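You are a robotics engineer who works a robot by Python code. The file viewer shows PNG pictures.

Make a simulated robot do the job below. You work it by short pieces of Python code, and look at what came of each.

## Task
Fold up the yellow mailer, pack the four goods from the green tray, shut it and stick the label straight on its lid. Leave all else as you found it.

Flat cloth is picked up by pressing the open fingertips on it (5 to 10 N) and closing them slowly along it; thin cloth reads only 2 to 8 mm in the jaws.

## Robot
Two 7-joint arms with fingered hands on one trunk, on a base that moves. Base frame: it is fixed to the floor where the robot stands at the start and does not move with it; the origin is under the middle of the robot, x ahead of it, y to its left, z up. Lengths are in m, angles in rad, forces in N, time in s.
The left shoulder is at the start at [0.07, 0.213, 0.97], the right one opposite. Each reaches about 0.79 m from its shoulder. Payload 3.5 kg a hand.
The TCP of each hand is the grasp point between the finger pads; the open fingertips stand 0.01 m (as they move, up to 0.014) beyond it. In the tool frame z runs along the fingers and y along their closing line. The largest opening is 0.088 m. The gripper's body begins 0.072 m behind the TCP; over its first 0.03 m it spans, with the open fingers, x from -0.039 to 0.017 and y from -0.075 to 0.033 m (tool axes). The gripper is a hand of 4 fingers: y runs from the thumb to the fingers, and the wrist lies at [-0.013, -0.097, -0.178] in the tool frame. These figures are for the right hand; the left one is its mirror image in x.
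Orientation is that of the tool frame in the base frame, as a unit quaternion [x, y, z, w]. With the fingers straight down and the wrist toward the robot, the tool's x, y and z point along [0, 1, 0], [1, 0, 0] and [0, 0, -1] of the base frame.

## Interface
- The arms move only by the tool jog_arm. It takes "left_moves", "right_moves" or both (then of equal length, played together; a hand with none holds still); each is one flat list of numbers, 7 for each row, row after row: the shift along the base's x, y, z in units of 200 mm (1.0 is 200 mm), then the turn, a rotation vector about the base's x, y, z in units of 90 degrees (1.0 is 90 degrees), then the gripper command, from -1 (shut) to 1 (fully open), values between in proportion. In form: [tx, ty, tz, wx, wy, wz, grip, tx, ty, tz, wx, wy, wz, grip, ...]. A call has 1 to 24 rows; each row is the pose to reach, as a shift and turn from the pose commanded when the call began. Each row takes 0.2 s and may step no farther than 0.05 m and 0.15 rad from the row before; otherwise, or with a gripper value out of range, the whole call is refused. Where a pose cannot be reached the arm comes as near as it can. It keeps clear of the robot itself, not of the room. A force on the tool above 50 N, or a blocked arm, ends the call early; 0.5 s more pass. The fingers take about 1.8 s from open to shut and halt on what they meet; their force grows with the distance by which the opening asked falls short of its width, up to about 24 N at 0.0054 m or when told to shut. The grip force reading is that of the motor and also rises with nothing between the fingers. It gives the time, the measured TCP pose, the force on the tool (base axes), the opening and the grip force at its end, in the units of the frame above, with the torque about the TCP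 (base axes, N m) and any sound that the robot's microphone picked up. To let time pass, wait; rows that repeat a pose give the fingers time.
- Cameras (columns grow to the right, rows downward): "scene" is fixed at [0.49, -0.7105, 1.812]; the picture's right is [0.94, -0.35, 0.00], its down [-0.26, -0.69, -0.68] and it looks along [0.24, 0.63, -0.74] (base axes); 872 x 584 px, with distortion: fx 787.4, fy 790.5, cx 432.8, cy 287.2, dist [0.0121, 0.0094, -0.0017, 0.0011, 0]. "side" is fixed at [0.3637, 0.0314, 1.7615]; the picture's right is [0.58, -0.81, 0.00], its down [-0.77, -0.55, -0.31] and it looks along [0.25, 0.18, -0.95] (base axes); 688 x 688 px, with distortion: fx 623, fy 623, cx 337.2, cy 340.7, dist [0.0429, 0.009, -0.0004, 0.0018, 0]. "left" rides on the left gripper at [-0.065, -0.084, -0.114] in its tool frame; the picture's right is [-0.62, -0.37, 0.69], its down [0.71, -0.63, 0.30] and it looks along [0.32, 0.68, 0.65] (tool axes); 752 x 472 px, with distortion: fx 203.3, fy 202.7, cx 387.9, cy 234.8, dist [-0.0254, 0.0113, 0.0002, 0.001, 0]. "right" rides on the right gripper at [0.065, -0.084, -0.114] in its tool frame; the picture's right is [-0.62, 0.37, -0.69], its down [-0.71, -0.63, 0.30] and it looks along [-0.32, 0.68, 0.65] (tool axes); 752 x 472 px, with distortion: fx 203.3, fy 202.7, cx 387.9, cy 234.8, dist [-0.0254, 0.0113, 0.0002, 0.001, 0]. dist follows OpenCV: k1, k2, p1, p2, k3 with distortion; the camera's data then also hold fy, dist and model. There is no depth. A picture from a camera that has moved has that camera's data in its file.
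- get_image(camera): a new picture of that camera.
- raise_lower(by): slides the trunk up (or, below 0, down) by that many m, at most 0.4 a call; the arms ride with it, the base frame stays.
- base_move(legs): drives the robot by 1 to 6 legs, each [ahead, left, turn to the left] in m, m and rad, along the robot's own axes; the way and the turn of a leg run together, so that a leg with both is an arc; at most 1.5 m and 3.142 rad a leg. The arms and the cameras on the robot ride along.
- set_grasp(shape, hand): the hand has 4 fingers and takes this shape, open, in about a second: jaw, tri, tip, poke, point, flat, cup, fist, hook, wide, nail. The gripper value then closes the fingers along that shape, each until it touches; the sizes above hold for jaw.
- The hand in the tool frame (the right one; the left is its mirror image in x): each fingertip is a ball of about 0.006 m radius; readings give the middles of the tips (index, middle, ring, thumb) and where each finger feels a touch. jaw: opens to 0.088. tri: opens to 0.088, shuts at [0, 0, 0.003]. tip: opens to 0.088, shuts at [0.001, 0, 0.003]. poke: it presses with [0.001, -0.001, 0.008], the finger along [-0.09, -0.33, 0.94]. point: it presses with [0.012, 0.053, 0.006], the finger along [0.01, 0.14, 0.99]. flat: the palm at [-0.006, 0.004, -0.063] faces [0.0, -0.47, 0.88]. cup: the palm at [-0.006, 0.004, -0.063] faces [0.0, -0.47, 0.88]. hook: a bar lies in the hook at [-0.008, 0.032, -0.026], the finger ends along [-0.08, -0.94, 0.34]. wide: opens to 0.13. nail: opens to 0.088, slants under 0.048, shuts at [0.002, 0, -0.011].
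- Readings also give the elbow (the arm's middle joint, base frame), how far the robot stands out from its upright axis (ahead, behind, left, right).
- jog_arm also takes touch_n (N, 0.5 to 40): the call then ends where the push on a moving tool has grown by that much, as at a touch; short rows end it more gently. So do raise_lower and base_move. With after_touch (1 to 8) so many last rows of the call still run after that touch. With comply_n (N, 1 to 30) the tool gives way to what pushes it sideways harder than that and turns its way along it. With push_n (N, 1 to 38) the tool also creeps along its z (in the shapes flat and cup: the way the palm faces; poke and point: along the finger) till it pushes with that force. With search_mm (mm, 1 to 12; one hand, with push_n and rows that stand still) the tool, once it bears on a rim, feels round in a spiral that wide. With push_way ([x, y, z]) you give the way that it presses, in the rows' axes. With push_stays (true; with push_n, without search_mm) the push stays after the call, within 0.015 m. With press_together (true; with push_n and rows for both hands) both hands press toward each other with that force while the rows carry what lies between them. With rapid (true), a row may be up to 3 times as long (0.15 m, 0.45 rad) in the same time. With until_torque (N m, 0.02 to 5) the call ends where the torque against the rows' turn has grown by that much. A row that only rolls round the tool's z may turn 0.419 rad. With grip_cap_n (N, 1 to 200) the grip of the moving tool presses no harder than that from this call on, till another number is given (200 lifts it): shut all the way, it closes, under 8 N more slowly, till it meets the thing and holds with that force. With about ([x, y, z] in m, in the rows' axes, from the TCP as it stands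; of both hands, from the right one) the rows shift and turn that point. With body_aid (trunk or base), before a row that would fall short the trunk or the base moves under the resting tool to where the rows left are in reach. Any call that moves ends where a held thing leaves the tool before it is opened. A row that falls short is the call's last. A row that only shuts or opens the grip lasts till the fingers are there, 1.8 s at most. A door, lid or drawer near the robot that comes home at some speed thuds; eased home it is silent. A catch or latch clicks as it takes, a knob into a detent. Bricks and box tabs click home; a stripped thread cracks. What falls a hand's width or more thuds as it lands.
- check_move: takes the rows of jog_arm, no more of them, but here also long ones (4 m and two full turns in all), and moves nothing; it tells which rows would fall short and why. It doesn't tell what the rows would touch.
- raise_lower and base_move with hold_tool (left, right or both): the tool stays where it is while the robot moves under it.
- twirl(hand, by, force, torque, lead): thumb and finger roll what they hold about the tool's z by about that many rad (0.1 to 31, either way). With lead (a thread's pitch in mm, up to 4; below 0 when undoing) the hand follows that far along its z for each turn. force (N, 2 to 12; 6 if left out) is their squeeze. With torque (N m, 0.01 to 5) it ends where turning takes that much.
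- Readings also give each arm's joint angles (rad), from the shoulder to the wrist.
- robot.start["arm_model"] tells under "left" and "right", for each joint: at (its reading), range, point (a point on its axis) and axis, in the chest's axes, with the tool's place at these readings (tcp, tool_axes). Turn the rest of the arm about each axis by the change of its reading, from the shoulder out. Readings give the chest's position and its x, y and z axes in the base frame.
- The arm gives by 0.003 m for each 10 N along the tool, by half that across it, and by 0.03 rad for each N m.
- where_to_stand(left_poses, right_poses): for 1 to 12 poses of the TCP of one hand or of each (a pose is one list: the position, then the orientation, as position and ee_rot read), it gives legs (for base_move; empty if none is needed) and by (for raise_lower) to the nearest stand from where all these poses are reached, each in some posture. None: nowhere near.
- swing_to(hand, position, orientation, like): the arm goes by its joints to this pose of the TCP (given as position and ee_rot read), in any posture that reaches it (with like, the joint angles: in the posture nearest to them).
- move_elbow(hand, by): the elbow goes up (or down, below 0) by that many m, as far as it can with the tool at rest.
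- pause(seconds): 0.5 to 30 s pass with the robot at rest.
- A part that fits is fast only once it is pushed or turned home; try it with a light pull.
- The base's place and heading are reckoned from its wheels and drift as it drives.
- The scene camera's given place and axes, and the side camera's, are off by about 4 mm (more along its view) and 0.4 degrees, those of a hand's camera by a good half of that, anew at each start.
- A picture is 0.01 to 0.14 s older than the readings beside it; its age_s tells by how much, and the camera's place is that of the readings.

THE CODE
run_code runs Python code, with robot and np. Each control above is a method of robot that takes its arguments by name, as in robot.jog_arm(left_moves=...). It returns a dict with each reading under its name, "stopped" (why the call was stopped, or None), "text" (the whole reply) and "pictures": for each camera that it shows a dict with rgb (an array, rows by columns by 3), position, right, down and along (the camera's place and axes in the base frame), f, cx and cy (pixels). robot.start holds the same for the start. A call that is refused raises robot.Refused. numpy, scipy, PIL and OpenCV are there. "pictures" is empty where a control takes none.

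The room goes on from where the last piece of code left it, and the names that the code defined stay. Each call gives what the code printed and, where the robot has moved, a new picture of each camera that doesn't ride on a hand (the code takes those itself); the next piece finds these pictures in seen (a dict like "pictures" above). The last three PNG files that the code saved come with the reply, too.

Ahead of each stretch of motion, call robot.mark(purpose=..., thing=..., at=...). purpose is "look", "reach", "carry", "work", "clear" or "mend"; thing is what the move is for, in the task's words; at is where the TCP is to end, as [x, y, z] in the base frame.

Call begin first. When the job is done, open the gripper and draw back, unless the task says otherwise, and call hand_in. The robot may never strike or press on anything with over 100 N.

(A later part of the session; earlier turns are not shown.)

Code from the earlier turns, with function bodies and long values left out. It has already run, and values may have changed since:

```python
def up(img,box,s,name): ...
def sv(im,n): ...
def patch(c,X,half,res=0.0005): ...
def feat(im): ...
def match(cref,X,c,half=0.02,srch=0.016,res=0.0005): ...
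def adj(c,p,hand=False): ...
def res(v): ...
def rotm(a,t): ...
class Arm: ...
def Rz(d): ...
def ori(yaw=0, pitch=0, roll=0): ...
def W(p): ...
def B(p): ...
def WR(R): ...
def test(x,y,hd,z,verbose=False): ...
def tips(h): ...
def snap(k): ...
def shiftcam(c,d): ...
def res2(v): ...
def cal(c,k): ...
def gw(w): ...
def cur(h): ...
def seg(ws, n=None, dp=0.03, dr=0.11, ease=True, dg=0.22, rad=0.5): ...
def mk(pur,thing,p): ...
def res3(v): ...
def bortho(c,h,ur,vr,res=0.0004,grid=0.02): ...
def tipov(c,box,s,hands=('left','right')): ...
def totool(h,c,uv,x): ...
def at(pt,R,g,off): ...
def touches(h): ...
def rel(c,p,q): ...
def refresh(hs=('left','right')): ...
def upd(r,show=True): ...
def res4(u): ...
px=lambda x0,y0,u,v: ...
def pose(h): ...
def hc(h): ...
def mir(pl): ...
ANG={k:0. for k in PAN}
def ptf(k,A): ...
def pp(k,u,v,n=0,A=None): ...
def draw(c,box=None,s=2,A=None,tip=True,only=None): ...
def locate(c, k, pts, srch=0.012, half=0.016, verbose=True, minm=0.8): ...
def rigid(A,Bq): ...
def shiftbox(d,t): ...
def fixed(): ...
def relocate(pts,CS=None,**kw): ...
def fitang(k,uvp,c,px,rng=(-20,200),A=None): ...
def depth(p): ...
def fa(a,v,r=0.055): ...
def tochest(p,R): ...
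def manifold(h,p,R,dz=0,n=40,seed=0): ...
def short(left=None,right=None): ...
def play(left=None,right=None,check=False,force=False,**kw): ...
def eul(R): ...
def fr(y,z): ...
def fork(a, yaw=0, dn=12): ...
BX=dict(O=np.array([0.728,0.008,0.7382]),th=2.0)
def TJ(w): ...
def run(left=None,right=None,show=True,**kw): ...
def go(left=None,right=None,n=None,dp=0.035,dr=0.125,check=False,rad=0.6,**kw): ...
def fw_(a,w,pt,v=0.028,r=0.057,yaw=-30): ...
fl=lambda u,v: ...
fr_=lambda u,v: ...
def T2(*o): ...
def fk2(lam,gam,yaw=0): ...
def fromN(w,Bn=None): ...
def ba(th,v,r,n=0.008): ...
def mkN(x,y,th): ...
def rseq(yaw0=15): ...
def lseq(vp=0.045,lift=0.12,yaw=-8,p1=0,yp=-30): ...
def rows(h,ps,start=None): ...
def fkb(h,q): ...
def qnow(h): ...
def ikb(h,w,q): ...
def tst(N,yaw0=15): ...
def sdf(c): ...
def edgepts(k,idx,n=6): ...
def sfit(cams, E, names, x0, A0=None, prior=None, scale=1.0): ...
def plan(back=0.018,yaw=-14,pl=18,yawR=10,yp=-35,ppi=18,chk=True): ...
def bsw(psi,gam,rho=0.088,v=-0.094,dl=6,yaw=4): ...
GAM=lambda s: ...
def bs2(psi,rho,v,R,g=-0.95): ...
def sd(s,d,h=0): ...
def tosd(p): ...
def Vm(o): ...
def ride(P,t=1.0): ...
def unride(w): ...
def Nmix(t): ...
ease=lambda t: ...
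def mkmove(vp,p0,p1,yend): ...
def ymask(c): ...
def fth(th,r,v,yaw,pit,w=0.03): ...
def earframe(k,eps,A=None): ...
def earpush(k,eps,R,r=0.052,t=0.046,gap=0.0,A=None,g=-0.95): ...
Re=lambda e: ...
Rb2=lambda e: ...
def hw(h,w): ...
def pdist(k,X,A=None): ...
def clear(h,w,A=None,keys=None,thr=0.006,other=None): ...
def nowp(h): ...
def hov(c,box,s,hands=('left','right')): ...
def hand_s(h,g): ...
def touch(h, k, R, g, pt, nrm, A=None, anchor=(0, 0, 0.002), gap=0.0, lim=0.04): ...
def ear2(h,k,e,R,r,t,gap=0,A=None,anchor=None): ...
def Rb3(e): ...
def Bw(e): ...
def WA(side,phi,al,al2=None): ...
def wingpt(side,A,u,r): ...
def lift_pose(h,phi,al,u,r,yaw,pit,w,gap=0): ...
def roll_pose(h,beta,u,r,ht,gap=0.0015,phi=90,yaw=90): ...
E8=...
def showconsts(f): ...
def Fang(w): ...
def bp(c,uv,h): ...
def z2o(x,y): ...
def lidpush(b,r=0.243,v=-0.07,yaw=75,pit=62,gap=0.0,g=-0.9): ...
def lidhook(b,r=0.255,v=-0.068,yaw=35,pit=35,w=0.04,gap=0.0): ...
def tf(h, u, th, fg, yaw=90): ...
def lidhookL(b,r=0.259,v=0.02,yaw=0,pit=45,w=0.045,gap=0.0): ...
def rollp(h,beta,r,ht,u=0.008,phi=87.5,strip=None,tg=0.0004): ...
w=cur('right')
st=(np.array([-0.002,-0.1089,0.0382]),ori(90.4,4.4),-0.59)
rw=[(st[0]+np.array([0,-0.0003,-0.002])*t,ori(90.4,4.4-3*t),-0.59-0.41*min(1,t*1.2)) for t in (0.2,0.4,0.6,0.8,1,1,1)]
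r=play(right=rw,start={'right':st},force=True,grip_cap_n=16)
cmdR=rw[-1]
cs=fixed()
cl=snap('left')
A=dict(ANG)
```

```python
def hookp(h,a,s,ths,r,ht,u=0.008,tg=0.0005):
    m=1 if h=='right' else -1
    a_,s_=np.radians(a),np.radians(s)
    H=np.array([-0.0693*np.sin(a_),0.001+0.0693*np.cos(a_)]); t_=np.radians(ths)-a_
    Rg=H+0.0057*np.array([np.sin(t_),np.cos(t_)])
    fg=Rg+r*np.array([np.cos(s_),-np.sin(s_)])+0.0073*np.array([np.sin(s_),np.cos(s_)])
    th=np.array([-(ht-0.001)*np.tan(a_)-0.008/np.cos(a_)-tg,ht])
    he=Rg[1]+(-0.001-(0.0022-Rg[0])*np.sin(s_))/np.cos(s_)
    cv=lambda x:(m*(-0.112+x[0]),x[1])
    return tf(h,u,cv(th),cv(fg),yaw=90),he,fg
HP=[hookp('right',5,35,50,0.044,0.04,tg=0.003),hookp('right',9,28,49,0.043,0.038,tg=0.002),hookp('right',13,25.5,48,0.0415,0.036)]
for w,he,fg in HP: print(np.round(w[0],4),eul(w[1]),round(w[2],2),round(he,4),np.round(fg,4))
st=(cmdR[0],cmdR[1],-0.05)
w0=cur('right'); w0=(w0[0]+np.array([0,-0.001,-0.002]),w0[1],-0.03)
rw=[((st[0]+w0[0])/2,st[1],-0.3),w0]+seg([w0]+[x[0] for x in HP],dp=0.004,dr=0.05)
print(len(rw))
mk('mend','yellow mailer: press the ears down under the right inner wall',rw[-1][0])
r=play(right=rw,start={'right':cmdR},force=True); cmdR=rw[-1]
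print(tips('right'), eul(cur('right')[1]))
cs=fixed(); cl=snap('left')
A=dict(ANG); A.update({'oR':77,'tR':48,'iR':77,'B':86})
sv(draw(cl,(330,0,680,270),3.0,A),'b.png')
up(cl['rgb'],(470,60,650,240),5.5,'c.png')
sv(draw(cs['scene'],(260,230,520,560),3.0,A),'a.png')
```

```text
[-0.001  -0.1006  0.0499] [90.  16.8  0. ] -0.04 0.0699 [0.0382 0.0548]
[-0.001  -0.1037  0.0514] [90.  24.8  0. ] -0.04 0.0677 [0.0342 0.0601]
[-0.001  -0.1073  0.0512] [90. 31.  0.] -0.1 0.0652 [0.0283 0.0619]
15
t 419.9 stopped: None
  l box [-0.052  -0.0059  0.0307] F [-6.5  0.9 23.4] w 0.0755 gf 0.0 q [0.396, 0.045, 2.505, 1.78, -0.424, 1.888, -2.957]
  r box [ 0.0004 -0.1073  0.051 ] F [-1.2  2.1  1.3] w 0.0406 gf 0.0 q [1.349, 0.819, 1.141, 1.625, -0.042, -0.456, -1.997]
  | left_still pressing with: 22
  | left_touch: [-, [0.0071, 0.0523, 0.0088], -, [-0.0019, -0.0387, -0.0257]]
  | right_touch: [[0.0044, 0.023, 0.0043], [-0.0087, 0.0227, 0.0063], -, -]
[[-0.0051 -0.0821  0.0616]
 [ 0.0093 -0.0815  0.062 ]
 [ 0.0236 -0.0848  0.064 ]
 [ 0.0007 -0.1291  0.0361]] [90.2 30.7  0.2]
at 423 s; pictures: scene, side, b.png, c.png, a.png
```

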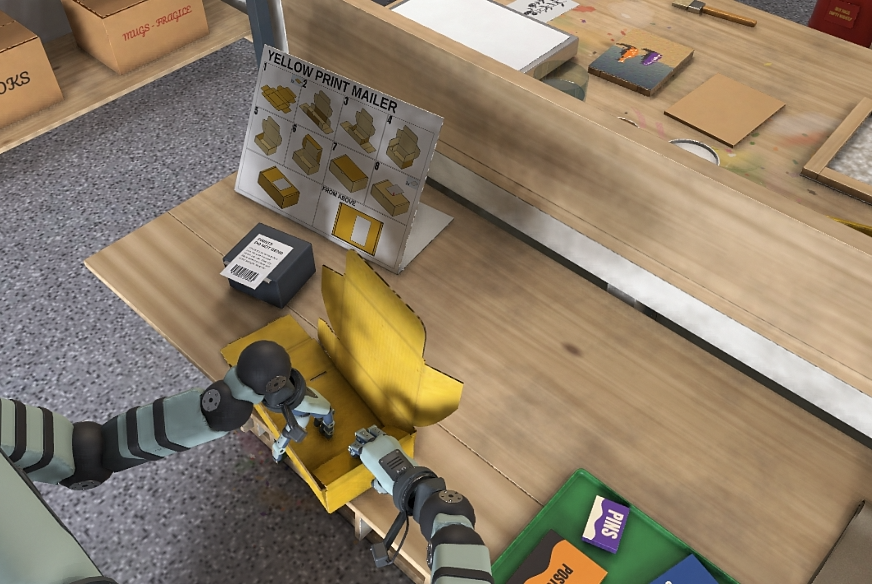

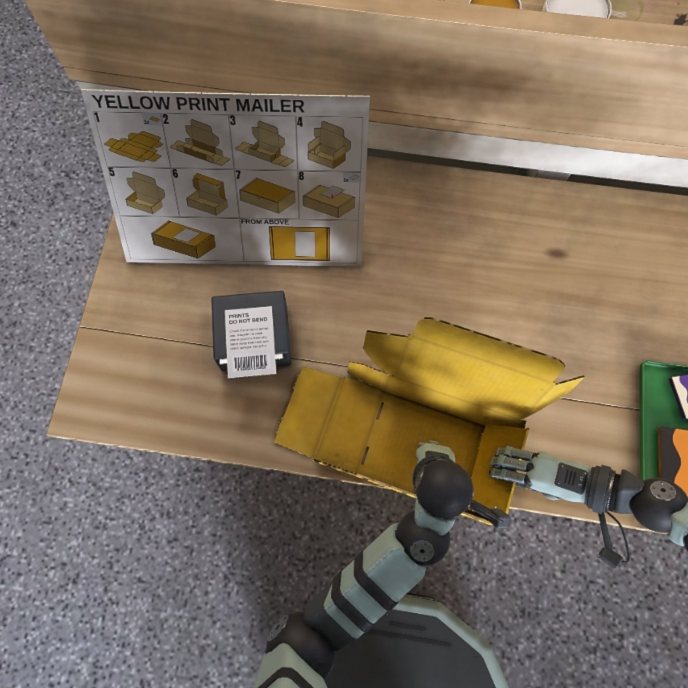

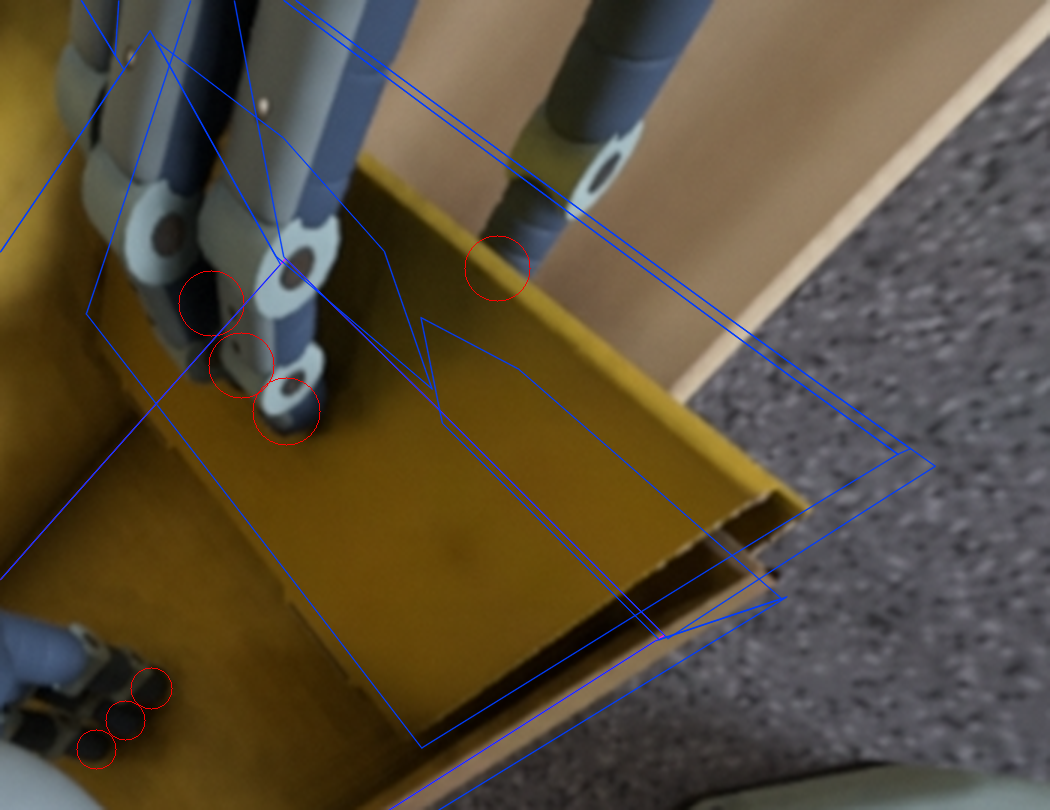

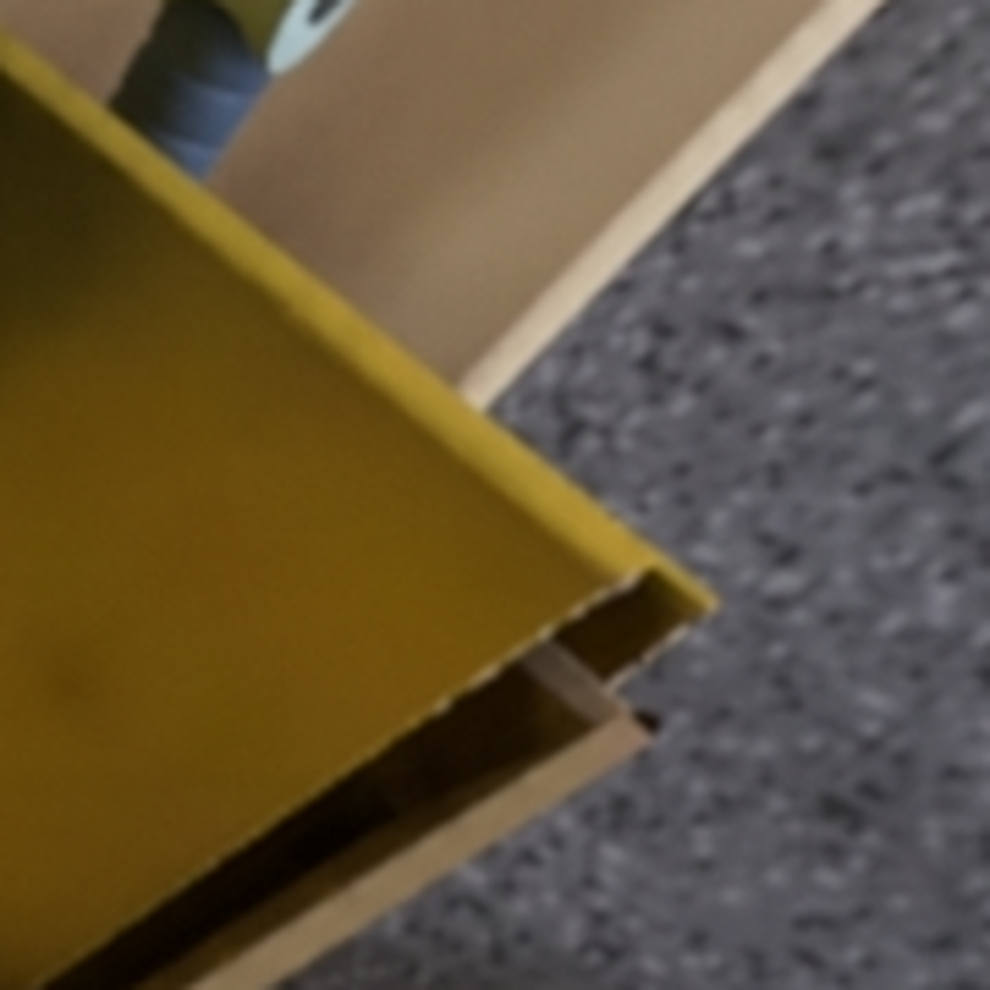

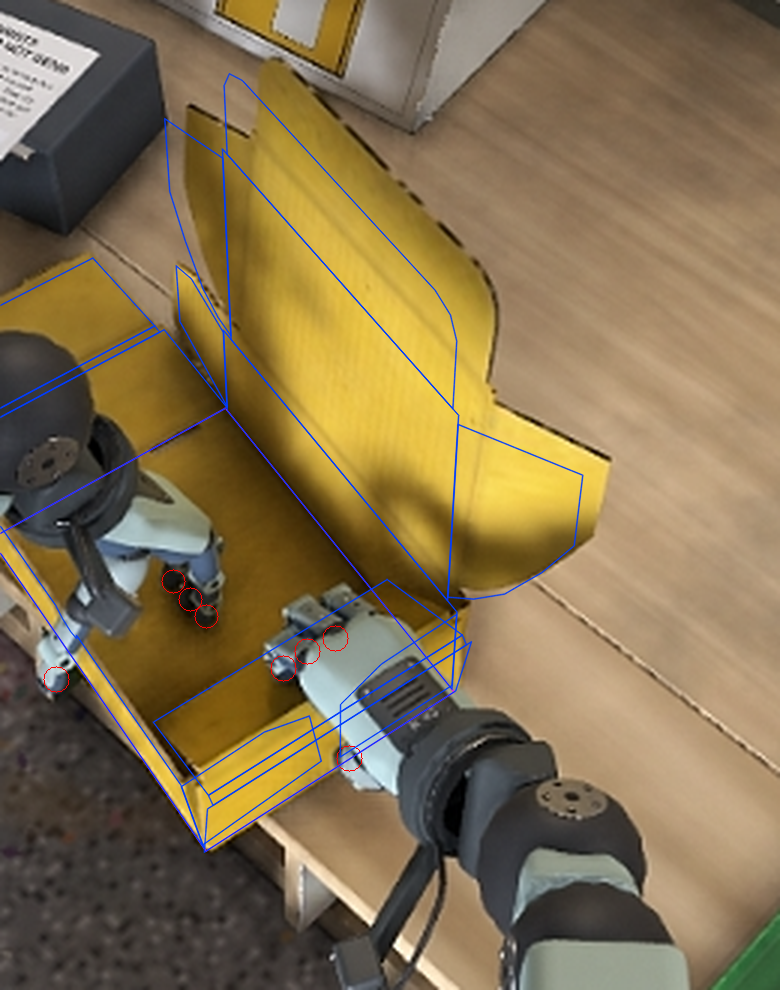

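```python
def Ru(d): 
    a=np.radians(d); return np.array([[1,0,0],[0,np.cos(a),-np.sin(a)],[0,np.sin(a),np.cos(a)]])
def part(h,w,n):
    X,r_,N=hw(h,w); return X[list(N).index(n)]
def Fang(w,lo=70):
    X,r_,N=hw('left',w); m=np.array([n.startswith('t') for n in N])
    for F in np.arange(100,lo,-0.5):
        A=dict(ANG); A['F']=F
        d=pdist('F',X[m],A)-r_[m]
        if d.min()<-0.0002: return F+0.5,str(np.array(N)[m][d.argmin()])
    return lo,None
print('now',Fang(nowp('left')),nowp('left')[2], tips('left'))
print('unloaded calib',Fang((np.array([-0.0518-0.0025,-0.0051,0.0376]),ori(8.4,-26),1.0)))
def Lpose(vi,hi,pit,lean,F=88,yaw=8,g=1.0):
    R=Ru(-lean)@ori(yaw,pit); p=np.array([0.0,vi,hi])-part('left',(np.zeros(3),R,g),'itip')
    p[0]-=0.02
    for it in range(6):
        f,n=Fang((p,R,g),50); p=p+np.array([0.068*np.radians(F-f),0,0])
    return (p,R,g)
ql=qnow('left'); print(np.round(ql,2))
AJ=dict(ANG); AJ.update({'oR':89.5,'tR':50,'iR':91,'B':81,'F':88})
for pit,lean,yaw in [(-22,0,8),(-22,12,8),(-15,12,8),(-15,20,8),(-15,12,-5),(-22,12,-5),(-22,20,-5)]:
    for vi,hi in [(-0.0585,0.011),(-0.099,0.024)]:
        w=Lpose(vi,hi,pit,lean,yaw=yaw); s=ikb('left',w,ql)
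        print(pit,lean,yaw,np.round(w[0],3),Fang(w),np.round(part('left',w,'ttip'),3),np.round(part('left',w,'itip'),3),np.round(part('left',w,'rtip')[2],3),np.round(s[0],2),np.round(s[1:],3))
```

```text
now (np.float64(89.0), 'tpr') 0.715909090909091 [[-0.0071 -0.0041  0.0098]
 [-0.0085  0.0104  0.0083]
 [-0.0105  0.0236  0.0106]
 [-0.0946 -0.0138  0.0473]]
unloaded calib (np.float64(76.5), 'tip')
[ 0.4   0.04  2.5   1.78 -0.42  1.89 -2.96]
-22 0 8 [-0.049 -0.06   0.033] (np.float64(88.0), 'tpr') [-0.096 -0.066  0.05 ] [-0.003 -0.058  0.011] 0.014 [ 0.41 -0.06  2.47  1.71 -0.22  1.86 -2.73] [0. 0.]
-22 0 8 [-0.037 -0.1    0.046] (np.float64(88.0), 'ttip') [-0.084 -0.107  0.063] [ 0.008 -0.099  0.024] 0.027 [ 0.49 -0.15  2.42  1.6  -0.19  1.86 -2.64] [0. 0.]
-22 12 8 [-0.049 -0.055  0.032] (np.float64(88.0), 'tpr') [-0.096 -0.058  0.05 ] [-0.003 -0.058  0.011] 0.008 [ 0.33 -0.1   2.57  1.76 -0.47  1.82 -3.  ] [0.008 0.04 ]
-22 12 8 [-0.037 -0.096  0.045] (np.float64(88.0), 'ttip') [-0.084 -0.099  0.063] [ 0.008 -0.099  0.024] 0.021 [ 0.39 -0.2   2.57  1.66 -0.46  1.81 -2.99] [0. 0.]
-15 12 8 [-0.054 -0.057  0.027] (np.float64(88.0), 'tmcp') [-0.103 -0.061  0.039] [-0.006 -0.058  0.011] 0.008 [ 0.24 -0.07  2.57  1.85 -0.45  1.7  -3.  ] [0.001 0.006]
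-15 12 8 [-0.042 -0.097  0.04 ] (np.float64(88.0), 'tpr') [-0.091 -0.102  0.052] [ 0.006 -0.099  0.024] 0.021 [ 0.29 -0.15  2.57  1.78 -0.18  1.7  -2.73] [0. 0.]
-15 20 8 [-0.065 -0.055  0.026] (np.float64(88.0), 'tmet') [-0.114 -0.057  0.039] [-0.017 -0.058  0.011] 0.004 [ 0.17 -0.08  2.57  1.94 -0.5   1.7  -3.  ] [0.017 0.079]
-15 20 8 [-0.043 -0.095  0.039] (np.float64(88.0), 'tpr') [-0.092 -0.098  0.052] [ 0.005 -0.099  0.024] 0.017 [ 0.24 -0.18  2.57  1.81 -0.5   1.67 -3.  ] [0.009 0.041]
-15 12 -5 [-0.066 -0.046  0.025] (np.float64(88.0), 'tmet') [-0.115 -0.04   0.035] [-0.019 -0.058  0.011] 0.008 [ 0.17 -0.05  2.57  1.94 -0.25  1.68 -3.  ] [0.019 0.092]
-15 12 -5 [-0.044 -0.087  0.038] (np.float64(88.0), 'tpr') [-0.093 -0.08   0.048] [ 0.003 -0.099  0.024] 0.021 [ 0.25 -0.15  2.57  1.82 -0.24  1.67 -3.  ] [0.01  0.051]
-22 12 -5 [-0.049 -0.045  0.03 ] (np.float64(88.0), 'tpr') [-0.097 -0.038  0.046] [-0.005 -0.058  0.011] 0.008 [ 0.29 -0.1   2.57  1.81 -0.26  1.79 -3.  ] [0.025 0.127]
-22 12 -5 [-0.039 -0.086  0.043] (np.float64(88.0), 'tip') [-0.086 -0.078  0.059] [ 0.006 -0.099  0.024] 0.021 [ 0.34 -0.19  2.57  1.72 -0.26  1.79 -3.  ] [0.016 0.081]
-22 20 -5 [-0.059 -0.043  0.028] (np.float64(88.0), 'tmcp') [-0.107 -0.033  0.043] [-0.015 -0.059  0.011] 0.004 [ 0.21 -0.11  2.57  1.9  -0.31  1.78 -3.  ] [0.041 0.2  ]
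-22 20 -5 [-0.042 -0.083  0.041] (np.float64(88.0), 'tpr') [-0.089 -0.074  0.056] [ 0.003 -0.099  0.024] 0.017 [ 0.27 -0.2   2.57  1.8  -0.3   1.76 -3.  ] [0.032 0.158]
at 423 s; pictures: none, as the robot has not moved
```

```python
def corner(Bv,tilt=22,az=26,rl=10,w=0.05,gapf=0.0,vf=-0.097,hf=0.05):
    z=np.array([-np.sin(np.radians(az))*np.cos(np.radians(tilt)),np.cos(np.radians(az))*np.cos(np.radians(tilt)),-np.sin(np.radians(tilt))])
    y0=np.array([np.cos(np.radians(az)),np.sin(np.radians(az)),0]); x0=np.cross(y0,z)
    y=np.cos(np.radians(rl))*y0+np.sin(np.radians(rl))*x0
    R=np.c_[np.cross(y,z),y,z]; g=gw(w)
    uf=0.074+(hf-0.001)/np.tan(np.radians(Bv))+(0.0073+gapf)/np.sin(np.radians(Bv))
    p=np.array([uf,vf,hf])-part('right',(np.zeros(3),R,g),'itip')
    return (p,R,g)
qr=qnow('right')
AF=dict(ANG); AF.update({'oR':90,'tR':70,'iR':90,'B':90,'F':88})
LE=Lpose(-0.099,0.022,-20,5,yaw=4); L1=Lpose(-0.0585,0.0095,-22,0,yaw=5)
print('L1',np.round(L1[0],3),np.round(ikb('left',L1,ql)[0],2),clear('left',L1,AJ,thr=0.008))
AE=dict(AF); AE.update({'tR':80,'iR':100})
print('LE',np.round(LE[0],3),np.round(ikb('left',LE,ql)[0],2),clear('left',LE,AE,thr=0.008),np.round(part('left',LE,'ttip'),3))
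for tilt,az,rl,w in [(22,26,10,0.05),(28,22,12,0.055),(25,18,8,0.065),(32,18,15,0.065),(35,20,5,0.06)]:
    c=corner(90,tilt,az,rl,w)
    s=ikb('right',c,np.array([1.0,0.9,1.3,1.3,0.3,-1.2,-0.8]))
    print(tilt,az,rl,w,np.round(c[0],3),'th',np.round(part('right',c,'ttip'),4),'ring',np.round(part('right',c,'rtip'),3),'wr',np.round(part('right',c,'wrist'),3),clear('right',c,AF,thr=0.012,other=LE),np.round(s[0],2),np.round(s[1:],3))
c=corner(90,28,22,12,0.055)
for m in manifold('right',c[0],c[1],n=30): print(np.round(m,2))
```

```text
L1 [-0.049 -0.057  0.031] [ 0.39 -0.07  2.51  1.71 -0.17  1.85 -2.78] ['base:itip 1', 'F:tpr -0', 'iR:idip -0', 'bench:itip 3']
LE [-0.038 -0.095  0.042] [ 0.39 -0.17  2.54  1.67 -0.13  1.79 -2.74] ['F:tip 0', 'eFR:tip 7', 'eBR:itip 6', 'oR:itip 6', 'tR:ipr1 4', 'iR:itip 0'] [-0.086 -0.097  0.057]
22 26 10 0.05 [ 0.058 -0.116  0.042] th [ 0.0298 -0.1297  0.0357] ring [ 0.091 -0.107  0.026] wr [ 0.051 -0.315  0.081] ['B:itip 0', 'eBR:idip 6', 'oR:idip 6', 'iR:itip 3', 'dR:ipip 11'] [ 1.01  0.72  1.41  1.2  -0.22 -0.64 -0.79] [0. 0.]
28 22 12 0.055 [ 0.055 -0.117  0.041] th [ 0.0247 -0.1304  0.0338] ring [ 0.093 -0.109  0.027] wr [ 0.034 -0.311  0.095] ['B:itip 0', 'lid:idip 11', 'eBR:idip 5', 'oR:idip 5', 'iR:itip 3', 'dR:ipip 8', 'hand:ttip-idip 22'] [ 1.06  0.78  1.37  1.35 -0.2  -0.46 -0.87] [0. 0.]
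25 18 8 0.065 [ 0.048 -0.115  0.042] th [ 0.0113 -0.1277  0.0362] ring [ 0.089 -0.11   0.026] wr [ 0.012 -0.308  0.093] ['B:itip 0', 'lid:idip 11', 'eBR:idip 3', 'oR:imid 3', 'tR:imid 11', 'iR:itip 3', 'dR:imid 10', 'hand:ttip-idip 16'] [ 1.02  0.82  1.38  1.45 -0.24 -0.33 -0.8 ] [0. 0.]
32 18 15 0.065 [ 0.05  -0.118  0.039] th [ 0.0157 -0.1331  0.0294] ring [ 0.093 -0.111  0.029] wr [ 0.017 -0.308  0.101] ['B:itip 0', 'lid:idip 10', 'eBR:idip 3', 'oR:imid 3', 'tR:imid 9', 'iR:itip 3', 'dR:ipip 7', 'hand:ttip-idip 22'] [ 1.07  0.82  1.34  1.45 -0.21 -0.33 -0.94] [0. 0.]
35 20 5 0.06 [ 0.05  -0.116  0.045] th [ 0.0163 -0.1284  0.0413] ring [ 0.09  -0.114  0.029] wr [ 0.015 -0.297  0.13 ] ['B:itip 0', 'lid:idip 10', 'eBR:idip 4', 'oR:imid 4', 'tR:imid 9', 'iR:itip 3', 'dR:ipip 4', 'hand:ttip-idip 18'] [ 1.16  0.84  1.32  1.55 -0.06 -0.19 -0.83] [0. 0.]
[ 1.41  0.12 -0.35  0.98 -1.47  0.39  0.11  0.35 -0.26 -0.07]
[ 1.44  0.29  0.    1.09 -1.28  0.08 -0.06  0.35 -0.3  -0.06]
[ 1.4   0.53  0.5   1.22 -0.92 -0.24 -0.35  0.32 -0.35 -0.07]
[ 0.53  0.58  2.55  1.26  0.78 -0.32 -1.57  0.22 -0.36 -0.21]
[ 0.54  0.6   2.5   1.27  0.74 -0.34 -1.53  0.22 -0.36 -0.2 ]
[ 1.25  0.7   0.94  1.31 -0.55 -0.4  -0.62  0.29 -0.38 -0.09]
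[ 0.68  0.72  2.14  1.33  0.42 -0.43 -1.31  0.23 -0.39 -0.18]
[ 1.22  0.72  1.02  1.32 -0.48 -0.42 -0.67  0.29 -0.39 -0.1 ]
[ 1.21  0.72  1.04  1.32 -0.47 -0.42 -0.68  0.29 -0.39 -0.1 ]
[ 0.69  0.72  2.11  1.33  0.4  -0.43 -1.29  0.23 -0.39 -0.17]
[ 0.7   0.73  2.08  1.33  0.37 -0.44 -1.27  0.23 -0.39 -0.17]
[ 1.12  0.76  1.23  1.34 -0.31 -0.45 -0.79  0.27 -0.4  -0.11]
[ 1.09  0.77  1.31  1.34 -0.25 -0.46 -0.84  0.27 -0.4  -0.11]
[ 1.05  0.78  1.38  1.35 -0.19 -0.46 -0.88  0.26 -0.4  -0.12]
[ 1.04  0.78  1.41  1.35 -0.17 -0.46 -0.89  0.26 -0.4  -0.12]
[ 0.95  0.79  1.58  1.35 -0.03 -0.47 -0.99  0.25 -0.4  -0.13]
at 423 s; pictures: none, as the robot has not moved
```

```python
RP=tf('right',0.012,(-0.1196,0.043),(-0.0858,0.0535))
print(np.round(RP[0],4),eul(RP[1]),RP[2],clear('right',RP,AJ,thr=0.01,other=L1))
rr=seg([cur('right'),RP],n=6)+[RP]*4
pl,Rl,gl=cur('left'); stl=(pl+np.array([-0.002,0,-0.012]),Rl,gl); tl=(pl+np.array([0.003,0,0.001]),Rl,gl)
ll=[stl]*6+[(stl[0]+(tl[0]-stl[0])*t,Rl,gl) for t in (0.35,0.7,1,1)]
mk('work','yellow mailer: hold the right side wall while the left hand takes over',RP[0])
r=play(right=rr[:6])
r=play(left=ll[6:],start={'left':stl},force=True)
print(tips('right')); print(tips('left'),eul(cur('left')[1]))
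cs=fixed(); cl=snap('left')
sv(draw(cl,(230,0,630,330),2.6,AJ),'c.png')
sv(draw(cs['scene'],(230,300,470,540),4.0,AJ),'a.png')
```

```text
[ 0.003  -0.1033  0.0507] [90.  18.9  0. ] -0.48001747282461205 ['eFR:ttip 6', 'eBR:ttip 2', 'oR:ttip -1', 'iR:itip -3', 'hand:mpip-palm 6']
t 425.6 stopped: None
  l box [-0.0529 -0.0055  0.0306] F [-6.8  0.1 22.4] w 0.0752 gf 0.1 q [0.396, 0.049, 2.503, 1.78, -0.424, 1.888, -2.955]
  r box [ 0.002  -0.1045  0.0508] F [-2.1 -2.4  2.1] w 0.0217 gf 7.4 q [1.494, 0.754, 1.089, 1.672, 0.152, -0.321, -1.932]
  | left_still pressing with: 22
  | left_touch: [-, [0.0071, 0.0532, 0.0085], -, [-0.0015, -0.0383, -0.0247]]
  | right_touch: [[0.005, 0.0113, 0.0027], [-0.0094, 0.0119, 0.0041], [-0.0229, 0.0122, 0.0009], [0.0005, -0.01, 0.0034]]
t 429.3 stopped: None
  l box [-0.0498 -0.0051  0.0356] F [-0.7 -0.5  0.8] w 0.0754 gf 0.0 q [0.417, 0.031, 2.519, 1.768, -0.419, 1.93, -2.965]
  r box [ 0.0042 -0.1028  0.0509] F [1.9 1.2 1.4] w 0.0227 gf 0.7 q [1.497, 0.757, 1.091, 1.681, 0.15, -0.314, -1.932]
  | right_touch: [[0.0057, 0.0138, 0.0054], [-0.009, 0.0141, 0.0049], -, [0.0001, -0.0132, 0.0056]]
[[-0.0001 -0.0842  0.0526]
 [ 0.0126 -0.0854  0.0532]
 [ 0.0272 -0.0841  0.057 ]
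 [ 0.0044 -0.1204  0.0411]]
[[-0.0056 -0.0034  0.0132]
 [-0.0083  0.0104  0.0122]
 [-0.009   0.0243  0.014 ]
 [-0.0915 -0.0131  0.0536]] [  9.  -24.3   0.1]
at 430 s; pictures: scene, side, c.png, a.png
```

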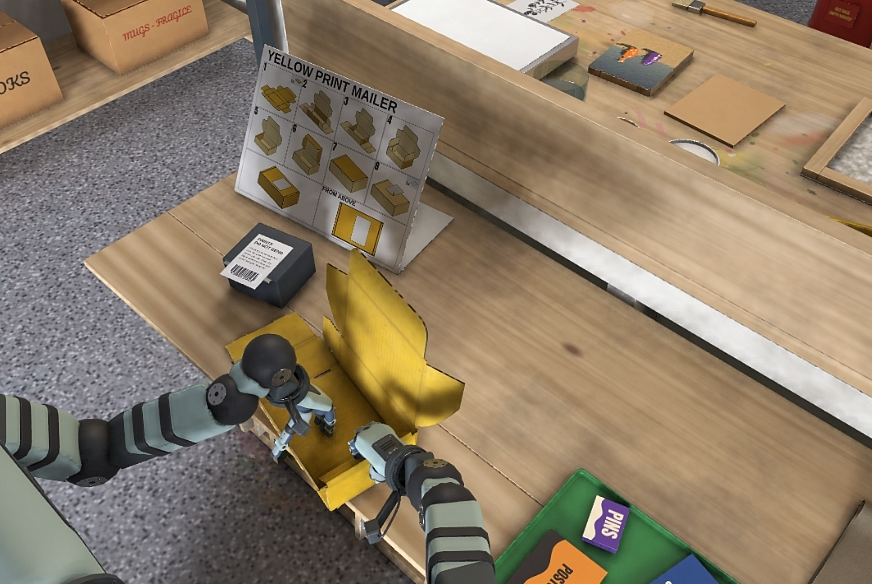

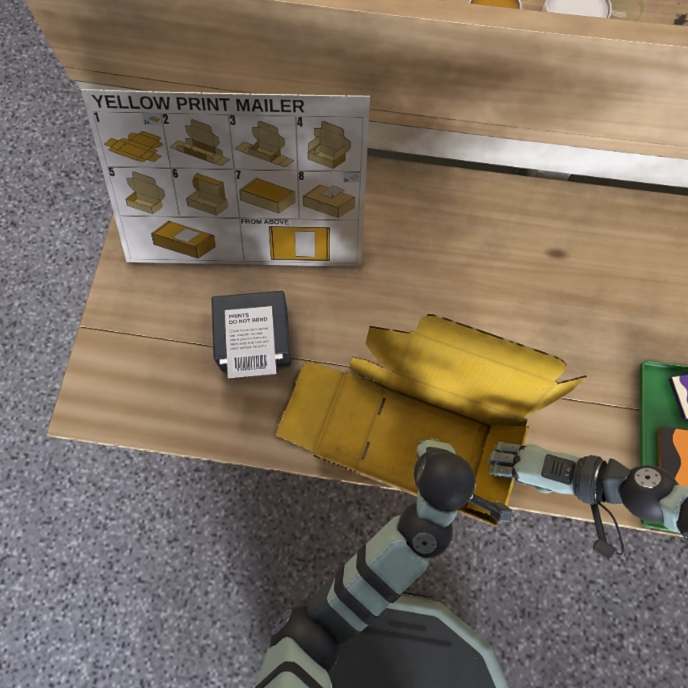

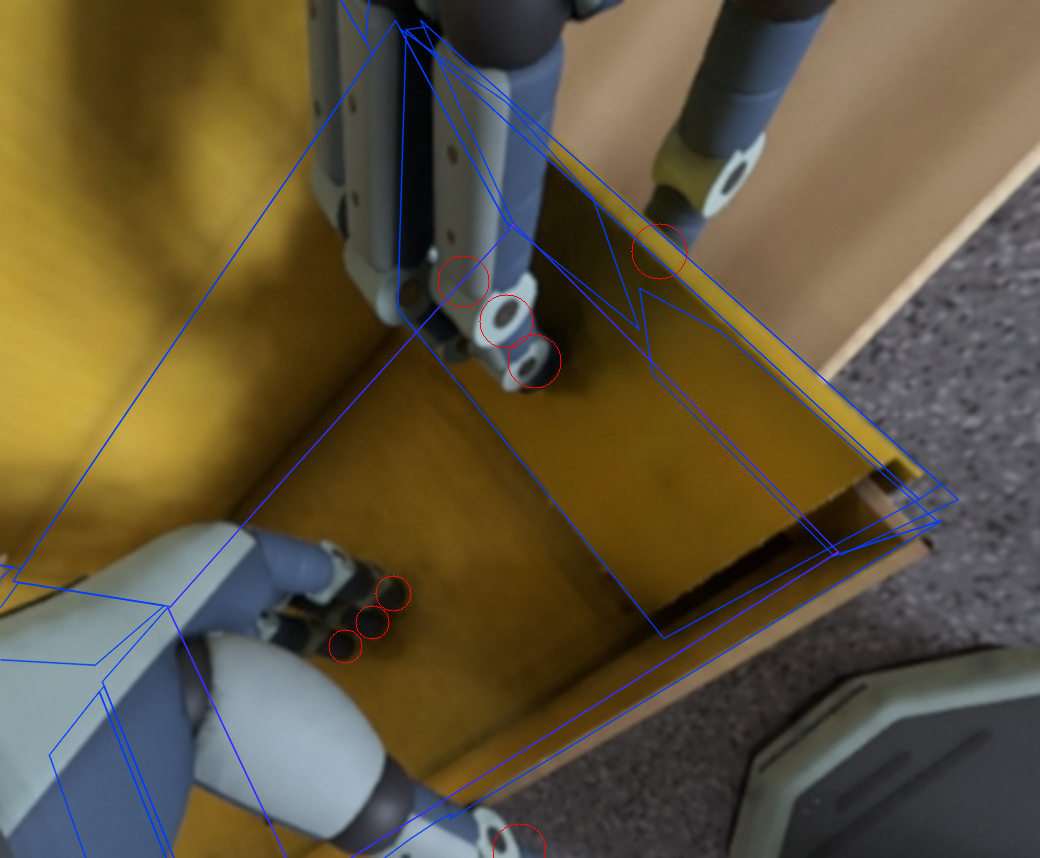

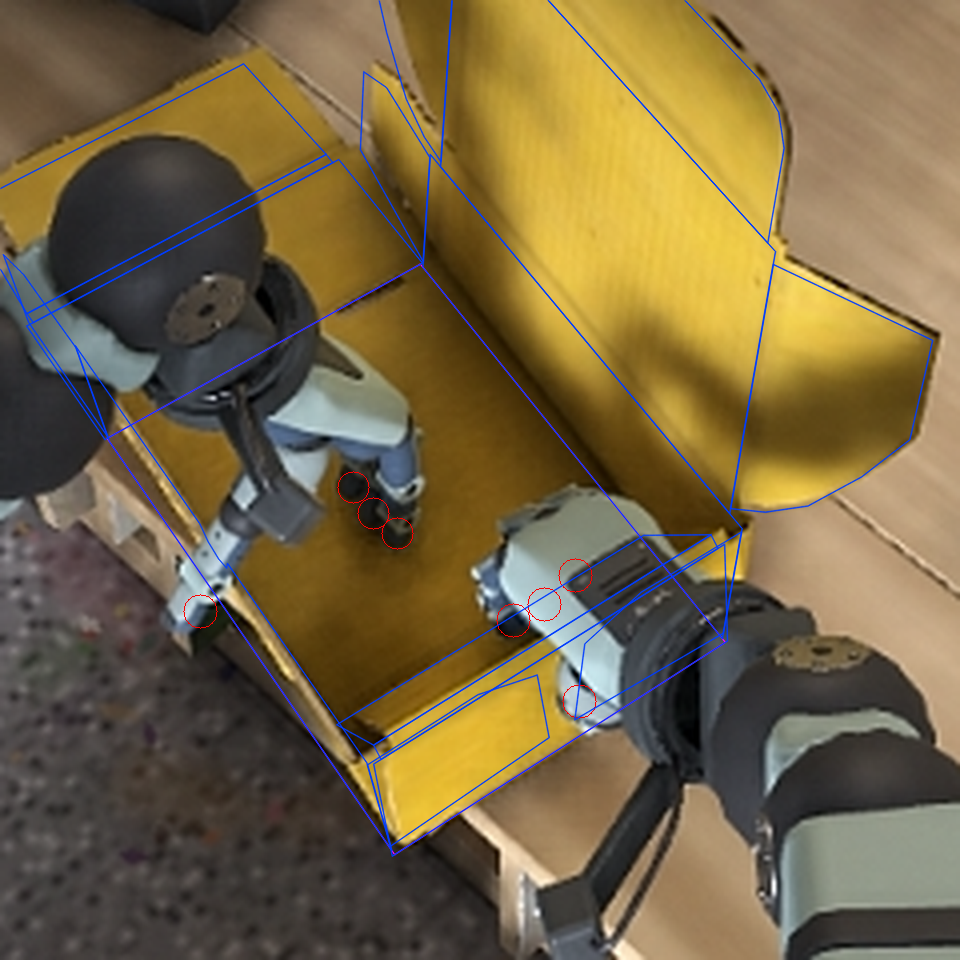

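```python
E9=[e for e in E8 if e[0] not in ('iR','oR')]
ANG.update({'oR':89.5,'tR':50,'iR':93,'B':81,'F':82})
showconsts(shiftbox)
x=sfit([cs['scene'],cs['side']],E9,['x','y','yaw','B','dR','eBL'],[6,0,-2,81,-43,-8]); print(x)
O0,th0=BX['O'].copy(),BX['th']
shiftbox([x[0]/1000,x[1]/1000],x[2]); print(BX['O']-O0,BX['th']-th0)
ANG.update({'B':x[3],'dR':x[4],'eBL':x[5]})
sv(draw(cl,(230,0,630,330),2.6),'c.png')
sv(draw(cs['scene'],(210,300,470,540),4.0),'a.png')
sv(draw(cs['side'],(265,300,595,540),3.2),'b.png')
print(tips('right')); print(tips('left'))
```

```text
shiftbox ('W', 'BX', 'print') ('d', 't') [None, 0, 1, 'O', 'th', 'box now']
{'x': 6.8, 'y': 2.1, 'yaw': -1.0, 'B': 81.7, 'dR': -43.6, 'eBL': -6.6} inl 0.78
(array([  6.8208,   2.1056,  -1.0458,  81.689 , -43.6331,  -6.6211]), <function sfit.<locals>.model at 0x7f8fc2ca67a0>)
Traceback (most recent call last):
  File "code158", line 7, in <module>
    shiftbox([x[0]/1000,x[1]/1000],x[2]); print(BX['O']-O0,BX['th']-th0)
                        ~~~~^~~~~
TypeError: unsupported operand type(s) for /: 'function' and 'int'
at 430 s; pictures: none, as the robot has not moved
```

```python
x=x[0]
O0,th0=BX['O'].copy(),BX['th']
shiftbox([x[0]/1000,x[1]/1000],x[2]); print(BX['O']-O0,BX['th']-th0)
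ANG.update({'B':x[3],'dR':x[4],'eBL':x[5]})
sv(draw(cl,(230,0,630,330),2.6),'c.png')
sv(draw(cs['scene'],(210,300,470,540),4.0),'a.png')
sv(draw(cs['side'],(265,300,595,540),3.2),'b.png')
print(tips('right')); print(tips('left'))
```

```text
box now {'O': array([ 0.5826, -0.0218,  0.7382]), 'th': np.float64(14.962911451856332)}
[0.006  0.0039 0.    ] -1.0457644938890915
[[-0.0054 -0.0864  0.0526]
 [ 0.0074 -0.0874  0.0532]
 [ 0.022  -0.0858  0.057 ]
 [-0.0002 -0.1225  0.0411]]
[[-0.0123 -0.0057  0.0132]
 [-0.0152  0.008   0.0122]
 [-0.0162  0.022   0.014 ]
 [-0.098  -0.017   0.0536]]
at 430 s; pictures: c.png, a.png, b.png
```

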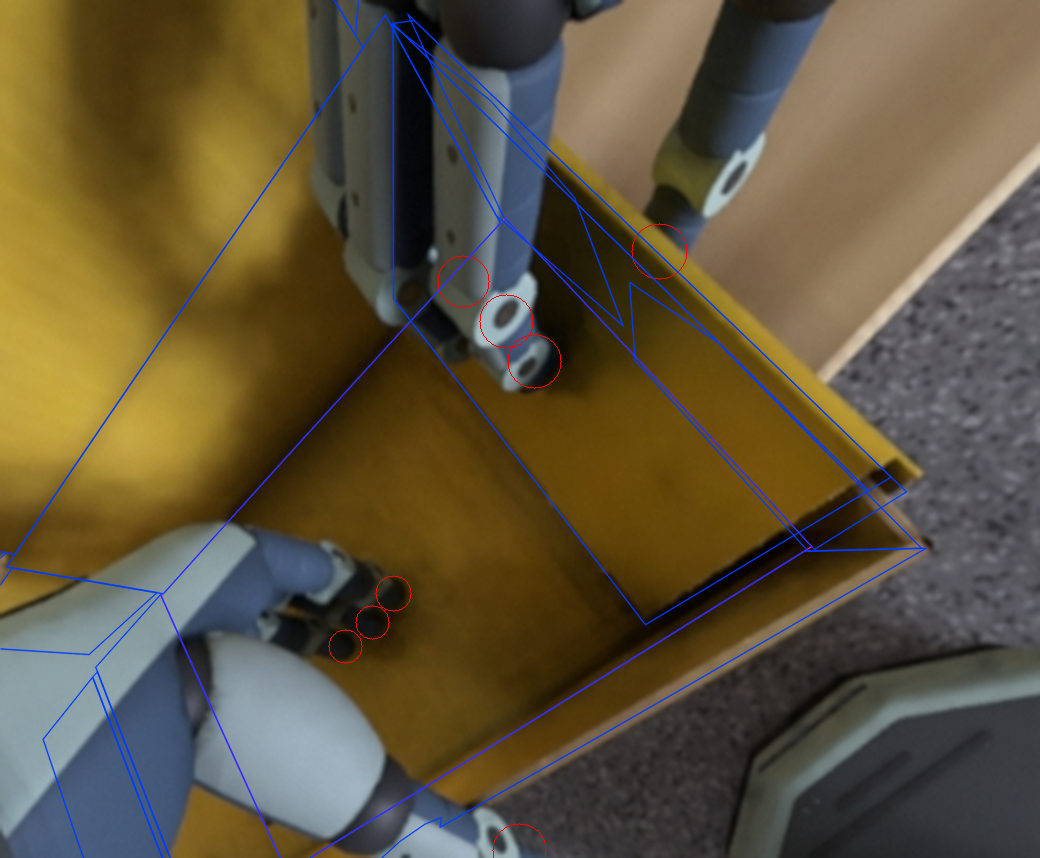

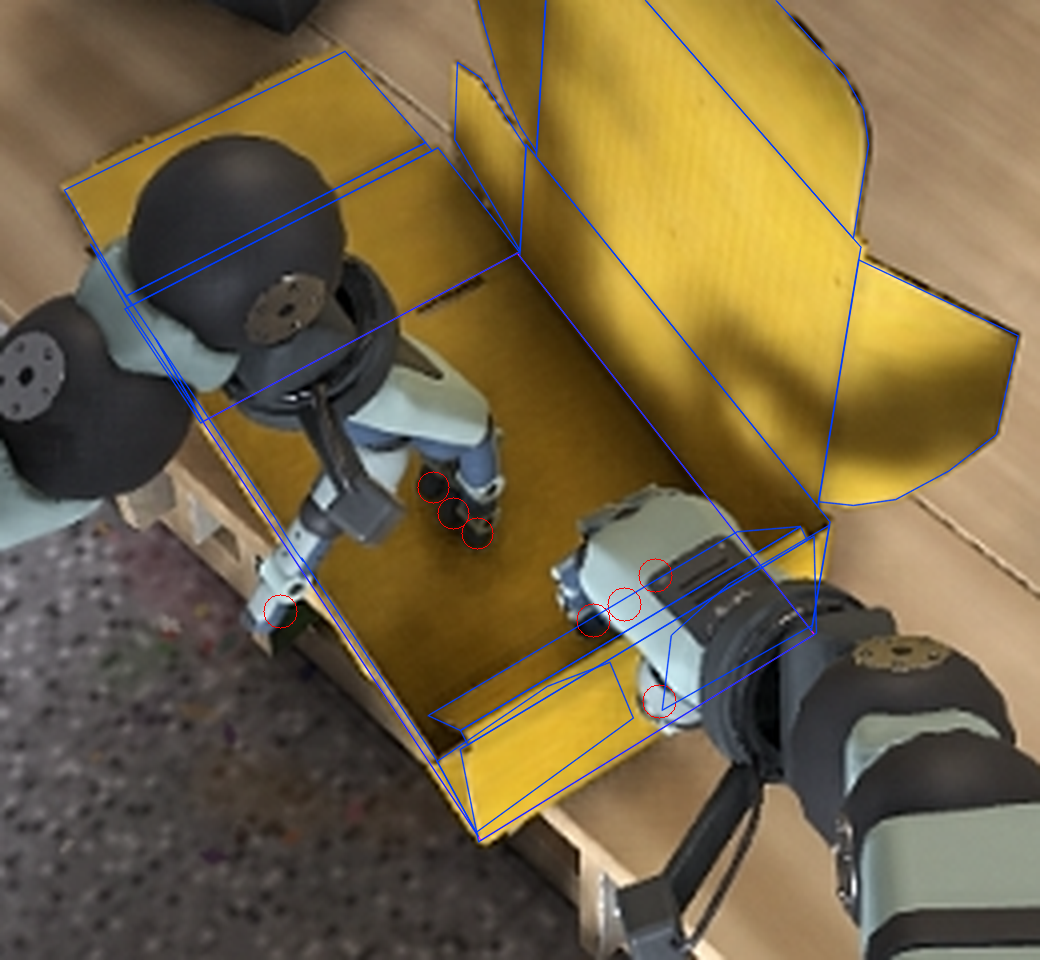

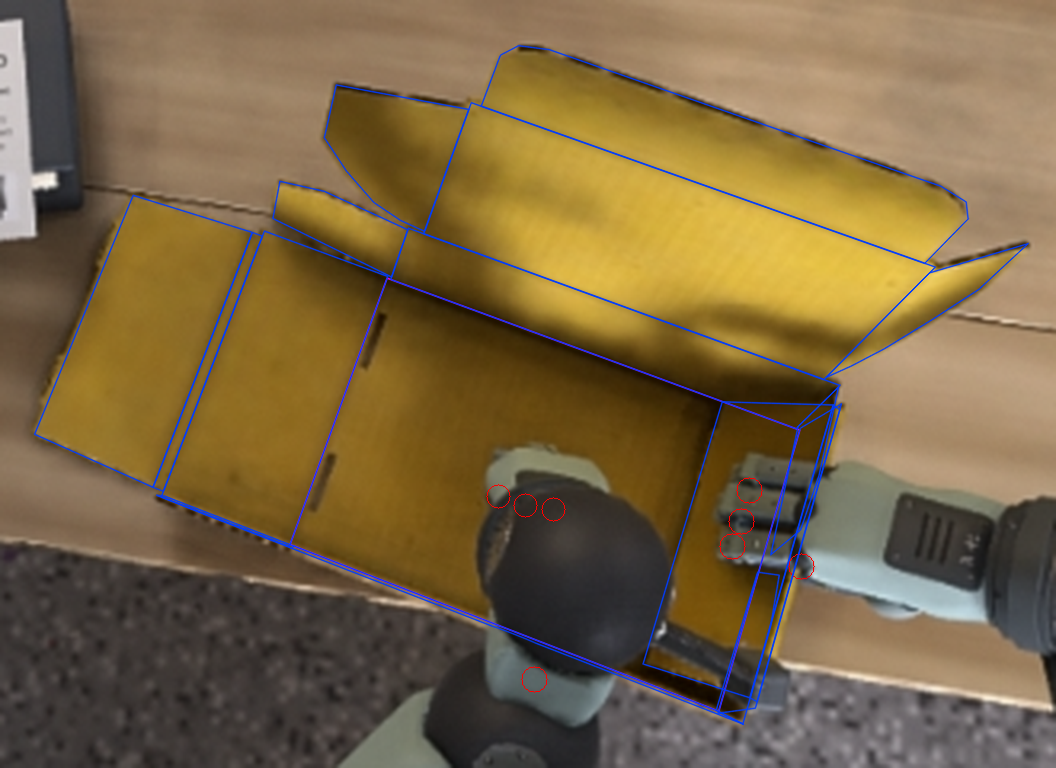

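```python
shiftbox([0,-0.002],0)
pl,Rl,gl=cur('left'); print(eul(Rl), nowp('left')[2])
wn=nowp('left'); it0=tips('left')[0]; print(it0, part('left',wn,'itip'))
for yaw in (10,6,2):
  for vi in (-0.058,-0.055):
    R=ori(yaw,-24.3); p=np.array([-0.0115,vi,0.0125])-part('left',(np.zeros(3),R,wn[2]),'itip')+(part('left',wn,'itip')-it0)
    w=(p,R,wn[2]); print(yaw,vi,np.round(p,4),Fang(w),clear('left',w,ANG,thr=0.012,other=nowp('right')),np.round(ikb('left',w,qnow('left'))[0],2))
print(Fang(wn))
```

```text
box now {'O': array([ 0.5831, -0.0238,  0.7382]), 'th': np.float64(14.962911451856332)}
[ 10.  -24.3   0.1] 0.7136363636363636
[-0.0123 -0.0037  0.0132] [-0.0176 -0.0044  0.0149]
10 -0.058 [-0.0556 -0.0605  0.0349] (np.float64(85.5), 'tpr') ['base:itip 6', 'F:tpr -2', 'iR:idip 2', 'bench:itip 8', 'hand:palm-mpip 8'] [ 0.43 -0.07  2.46  1.7  -0.27  1.91 -2.76]
10 -0.055 [-0.0556 -0.0575  0.0349] (np.float64(85.5), 'tpr') ['base:itip 6', 'F:tpr -2', 'iR:idip 5', 'bench:itip 8', 'hand:palm-mpip 10'] [ 0.43 -0.06  2.47  1.71 -0.27  1.91 -2.77]
6 -0.058 [-0.0556 -0.0578  0.0349] (np.float64(85.5), 'tpr') ['base:itip 6', 'F:tpr -2', 'iR:idip 2', 'bench:itip 8', 'hand:palm-mpip 7'] [ 0.41 -0.08  2.51  1.71 -0.21  1.9  -2.81]
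6 -0.055 [-0.0556 -0.0548  0.0349] (np.float64(85.5), 'tpr') ['base:itip 6', 'F:tpr -2', 'iR:idip 5', 'bench:itip 8', 'hand:palm-mpip 9'] [ 0.41 -0.08  2.51  1.71 -0.22  1.9  -2.82]
2 -0.058 [-0.0555 -0.0551  0.0349] (np.float64(85.5), 'tpr') ['base:itip 6', 'F:tpr -2', 'iR:idip 2', 'bench:itip 8', 'hand:palm-mpip 7'] [ 0.4  -0.1   2.55  1.71 -0.16  1.89 -2.87]
2 -0.055 [-0.0555 -0.0521  0.0349] (np.float64(85.5), 'tpr') ['base:itip 6', 'F:tpr -2', 'iR:idip 4', 'bench:itip 8', 'hand:palm-mpip 9'] [ 0.39 -0.1   2.56  1.71 -0.16  1.89 -2.88]
(np.float64(84.5), 'tpr')
at 430 s; pictures: none, as the robot has not moved
```

```python
R=ori(6,-24.3); p=np.array([-0.0123,-0.057,0.0125])-part('left',(np.zeros(3),R,wn[2]),'itip')+(part('left',wn,'itip')-it0)
tl=(p,R,1.0)
mk('reach','yellow mailer: block the right inner wall with the left fingers',p-np.array([0,0,0.004]))
r=go(left=[tl],n=7)
w=cur('left'); r=play(left=[w]*5,push_n=15,push_way=[0,0,-1],push_stays=True)
print(tips('left')); print(tips('right'))
cs=fixed(); cl=snap('left')
sv(draw(cl,(200,60,650,380),2.4),'c.png')
sv(draw(cs['scene'],(210,300,470,540),4.0),'a.png')
```

```text
t 432.1 stopped: None
  l box [-0.0571 -0.0577  0.0334] F [-0.3  0.8  0.9] w 0.0754 gf 0.1 q [0.445, -0.045, 2.421, 1.703, -0.401, 1.913, -2.909]
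  r box [-0.0004 -0.1038  0.0504] F [0.1 0.1 2.2] w 0.0224 gf 0.5 q [1.499, 0.756, 1.089, 1.682, 0.152, -0.307, -1.936]
  | left_touch: [-, -, -, [-0.0021, -0.0396, -0.0195]]
  | right_touch: [[0.0051, 0.0141, 0.0056], [-0.009, 0.014, 0.0055], -, [0.0002, -0.0138, 0.005]]
t 435.2 stopped: None
  l box [-0.0555 -0.0575  0.0307] F [-2.4  0.  15.3] w 0.0748 gf 0.1 q [0.436, -0.042, 2.421, 1.702, -0.398, 1.883, -2.915]
  r box [-0.001  -0.104   0.0516] F [1.9 0.8 1.1] w 0.0223 gf 0.7 q [1.497, 0.754, 1.089, 1.679, 0.152, -0.311, -1.936]
  | left_mean force: [-1.58, 0.54, 11.79]
  | left_still pressing with: 15
  | left_touch: [-, [0.0069, 0.05, 0.0103], -, [-0.002, -0.041, -0.0226]]
  | right_mean force: [0.74, 0.42, 1.58]
  | right_touch: [[0.0052, 0.014, 0.0052], [-0.0081, 0.0135, 0.005], -, [-0.0005, -0.014, 0.0045]]
[[-0.0109 -0.0581  0.0089]
 [-0.0139 -0.0429  0.0098]
 [-0.0128 -0.0303  0.0097]
 [-0.0994 -0.0629  0.0485]]
[[-0.0057 -0.0855  0.0532]
 [ 0.007  -0.0865  0.0539]
 [ 0.0216 -0.0848  0.0579]
 [-0.0005 -0.1216  0.0419]]
at 438 s; pictures: scene, side, c.png, a.png
```

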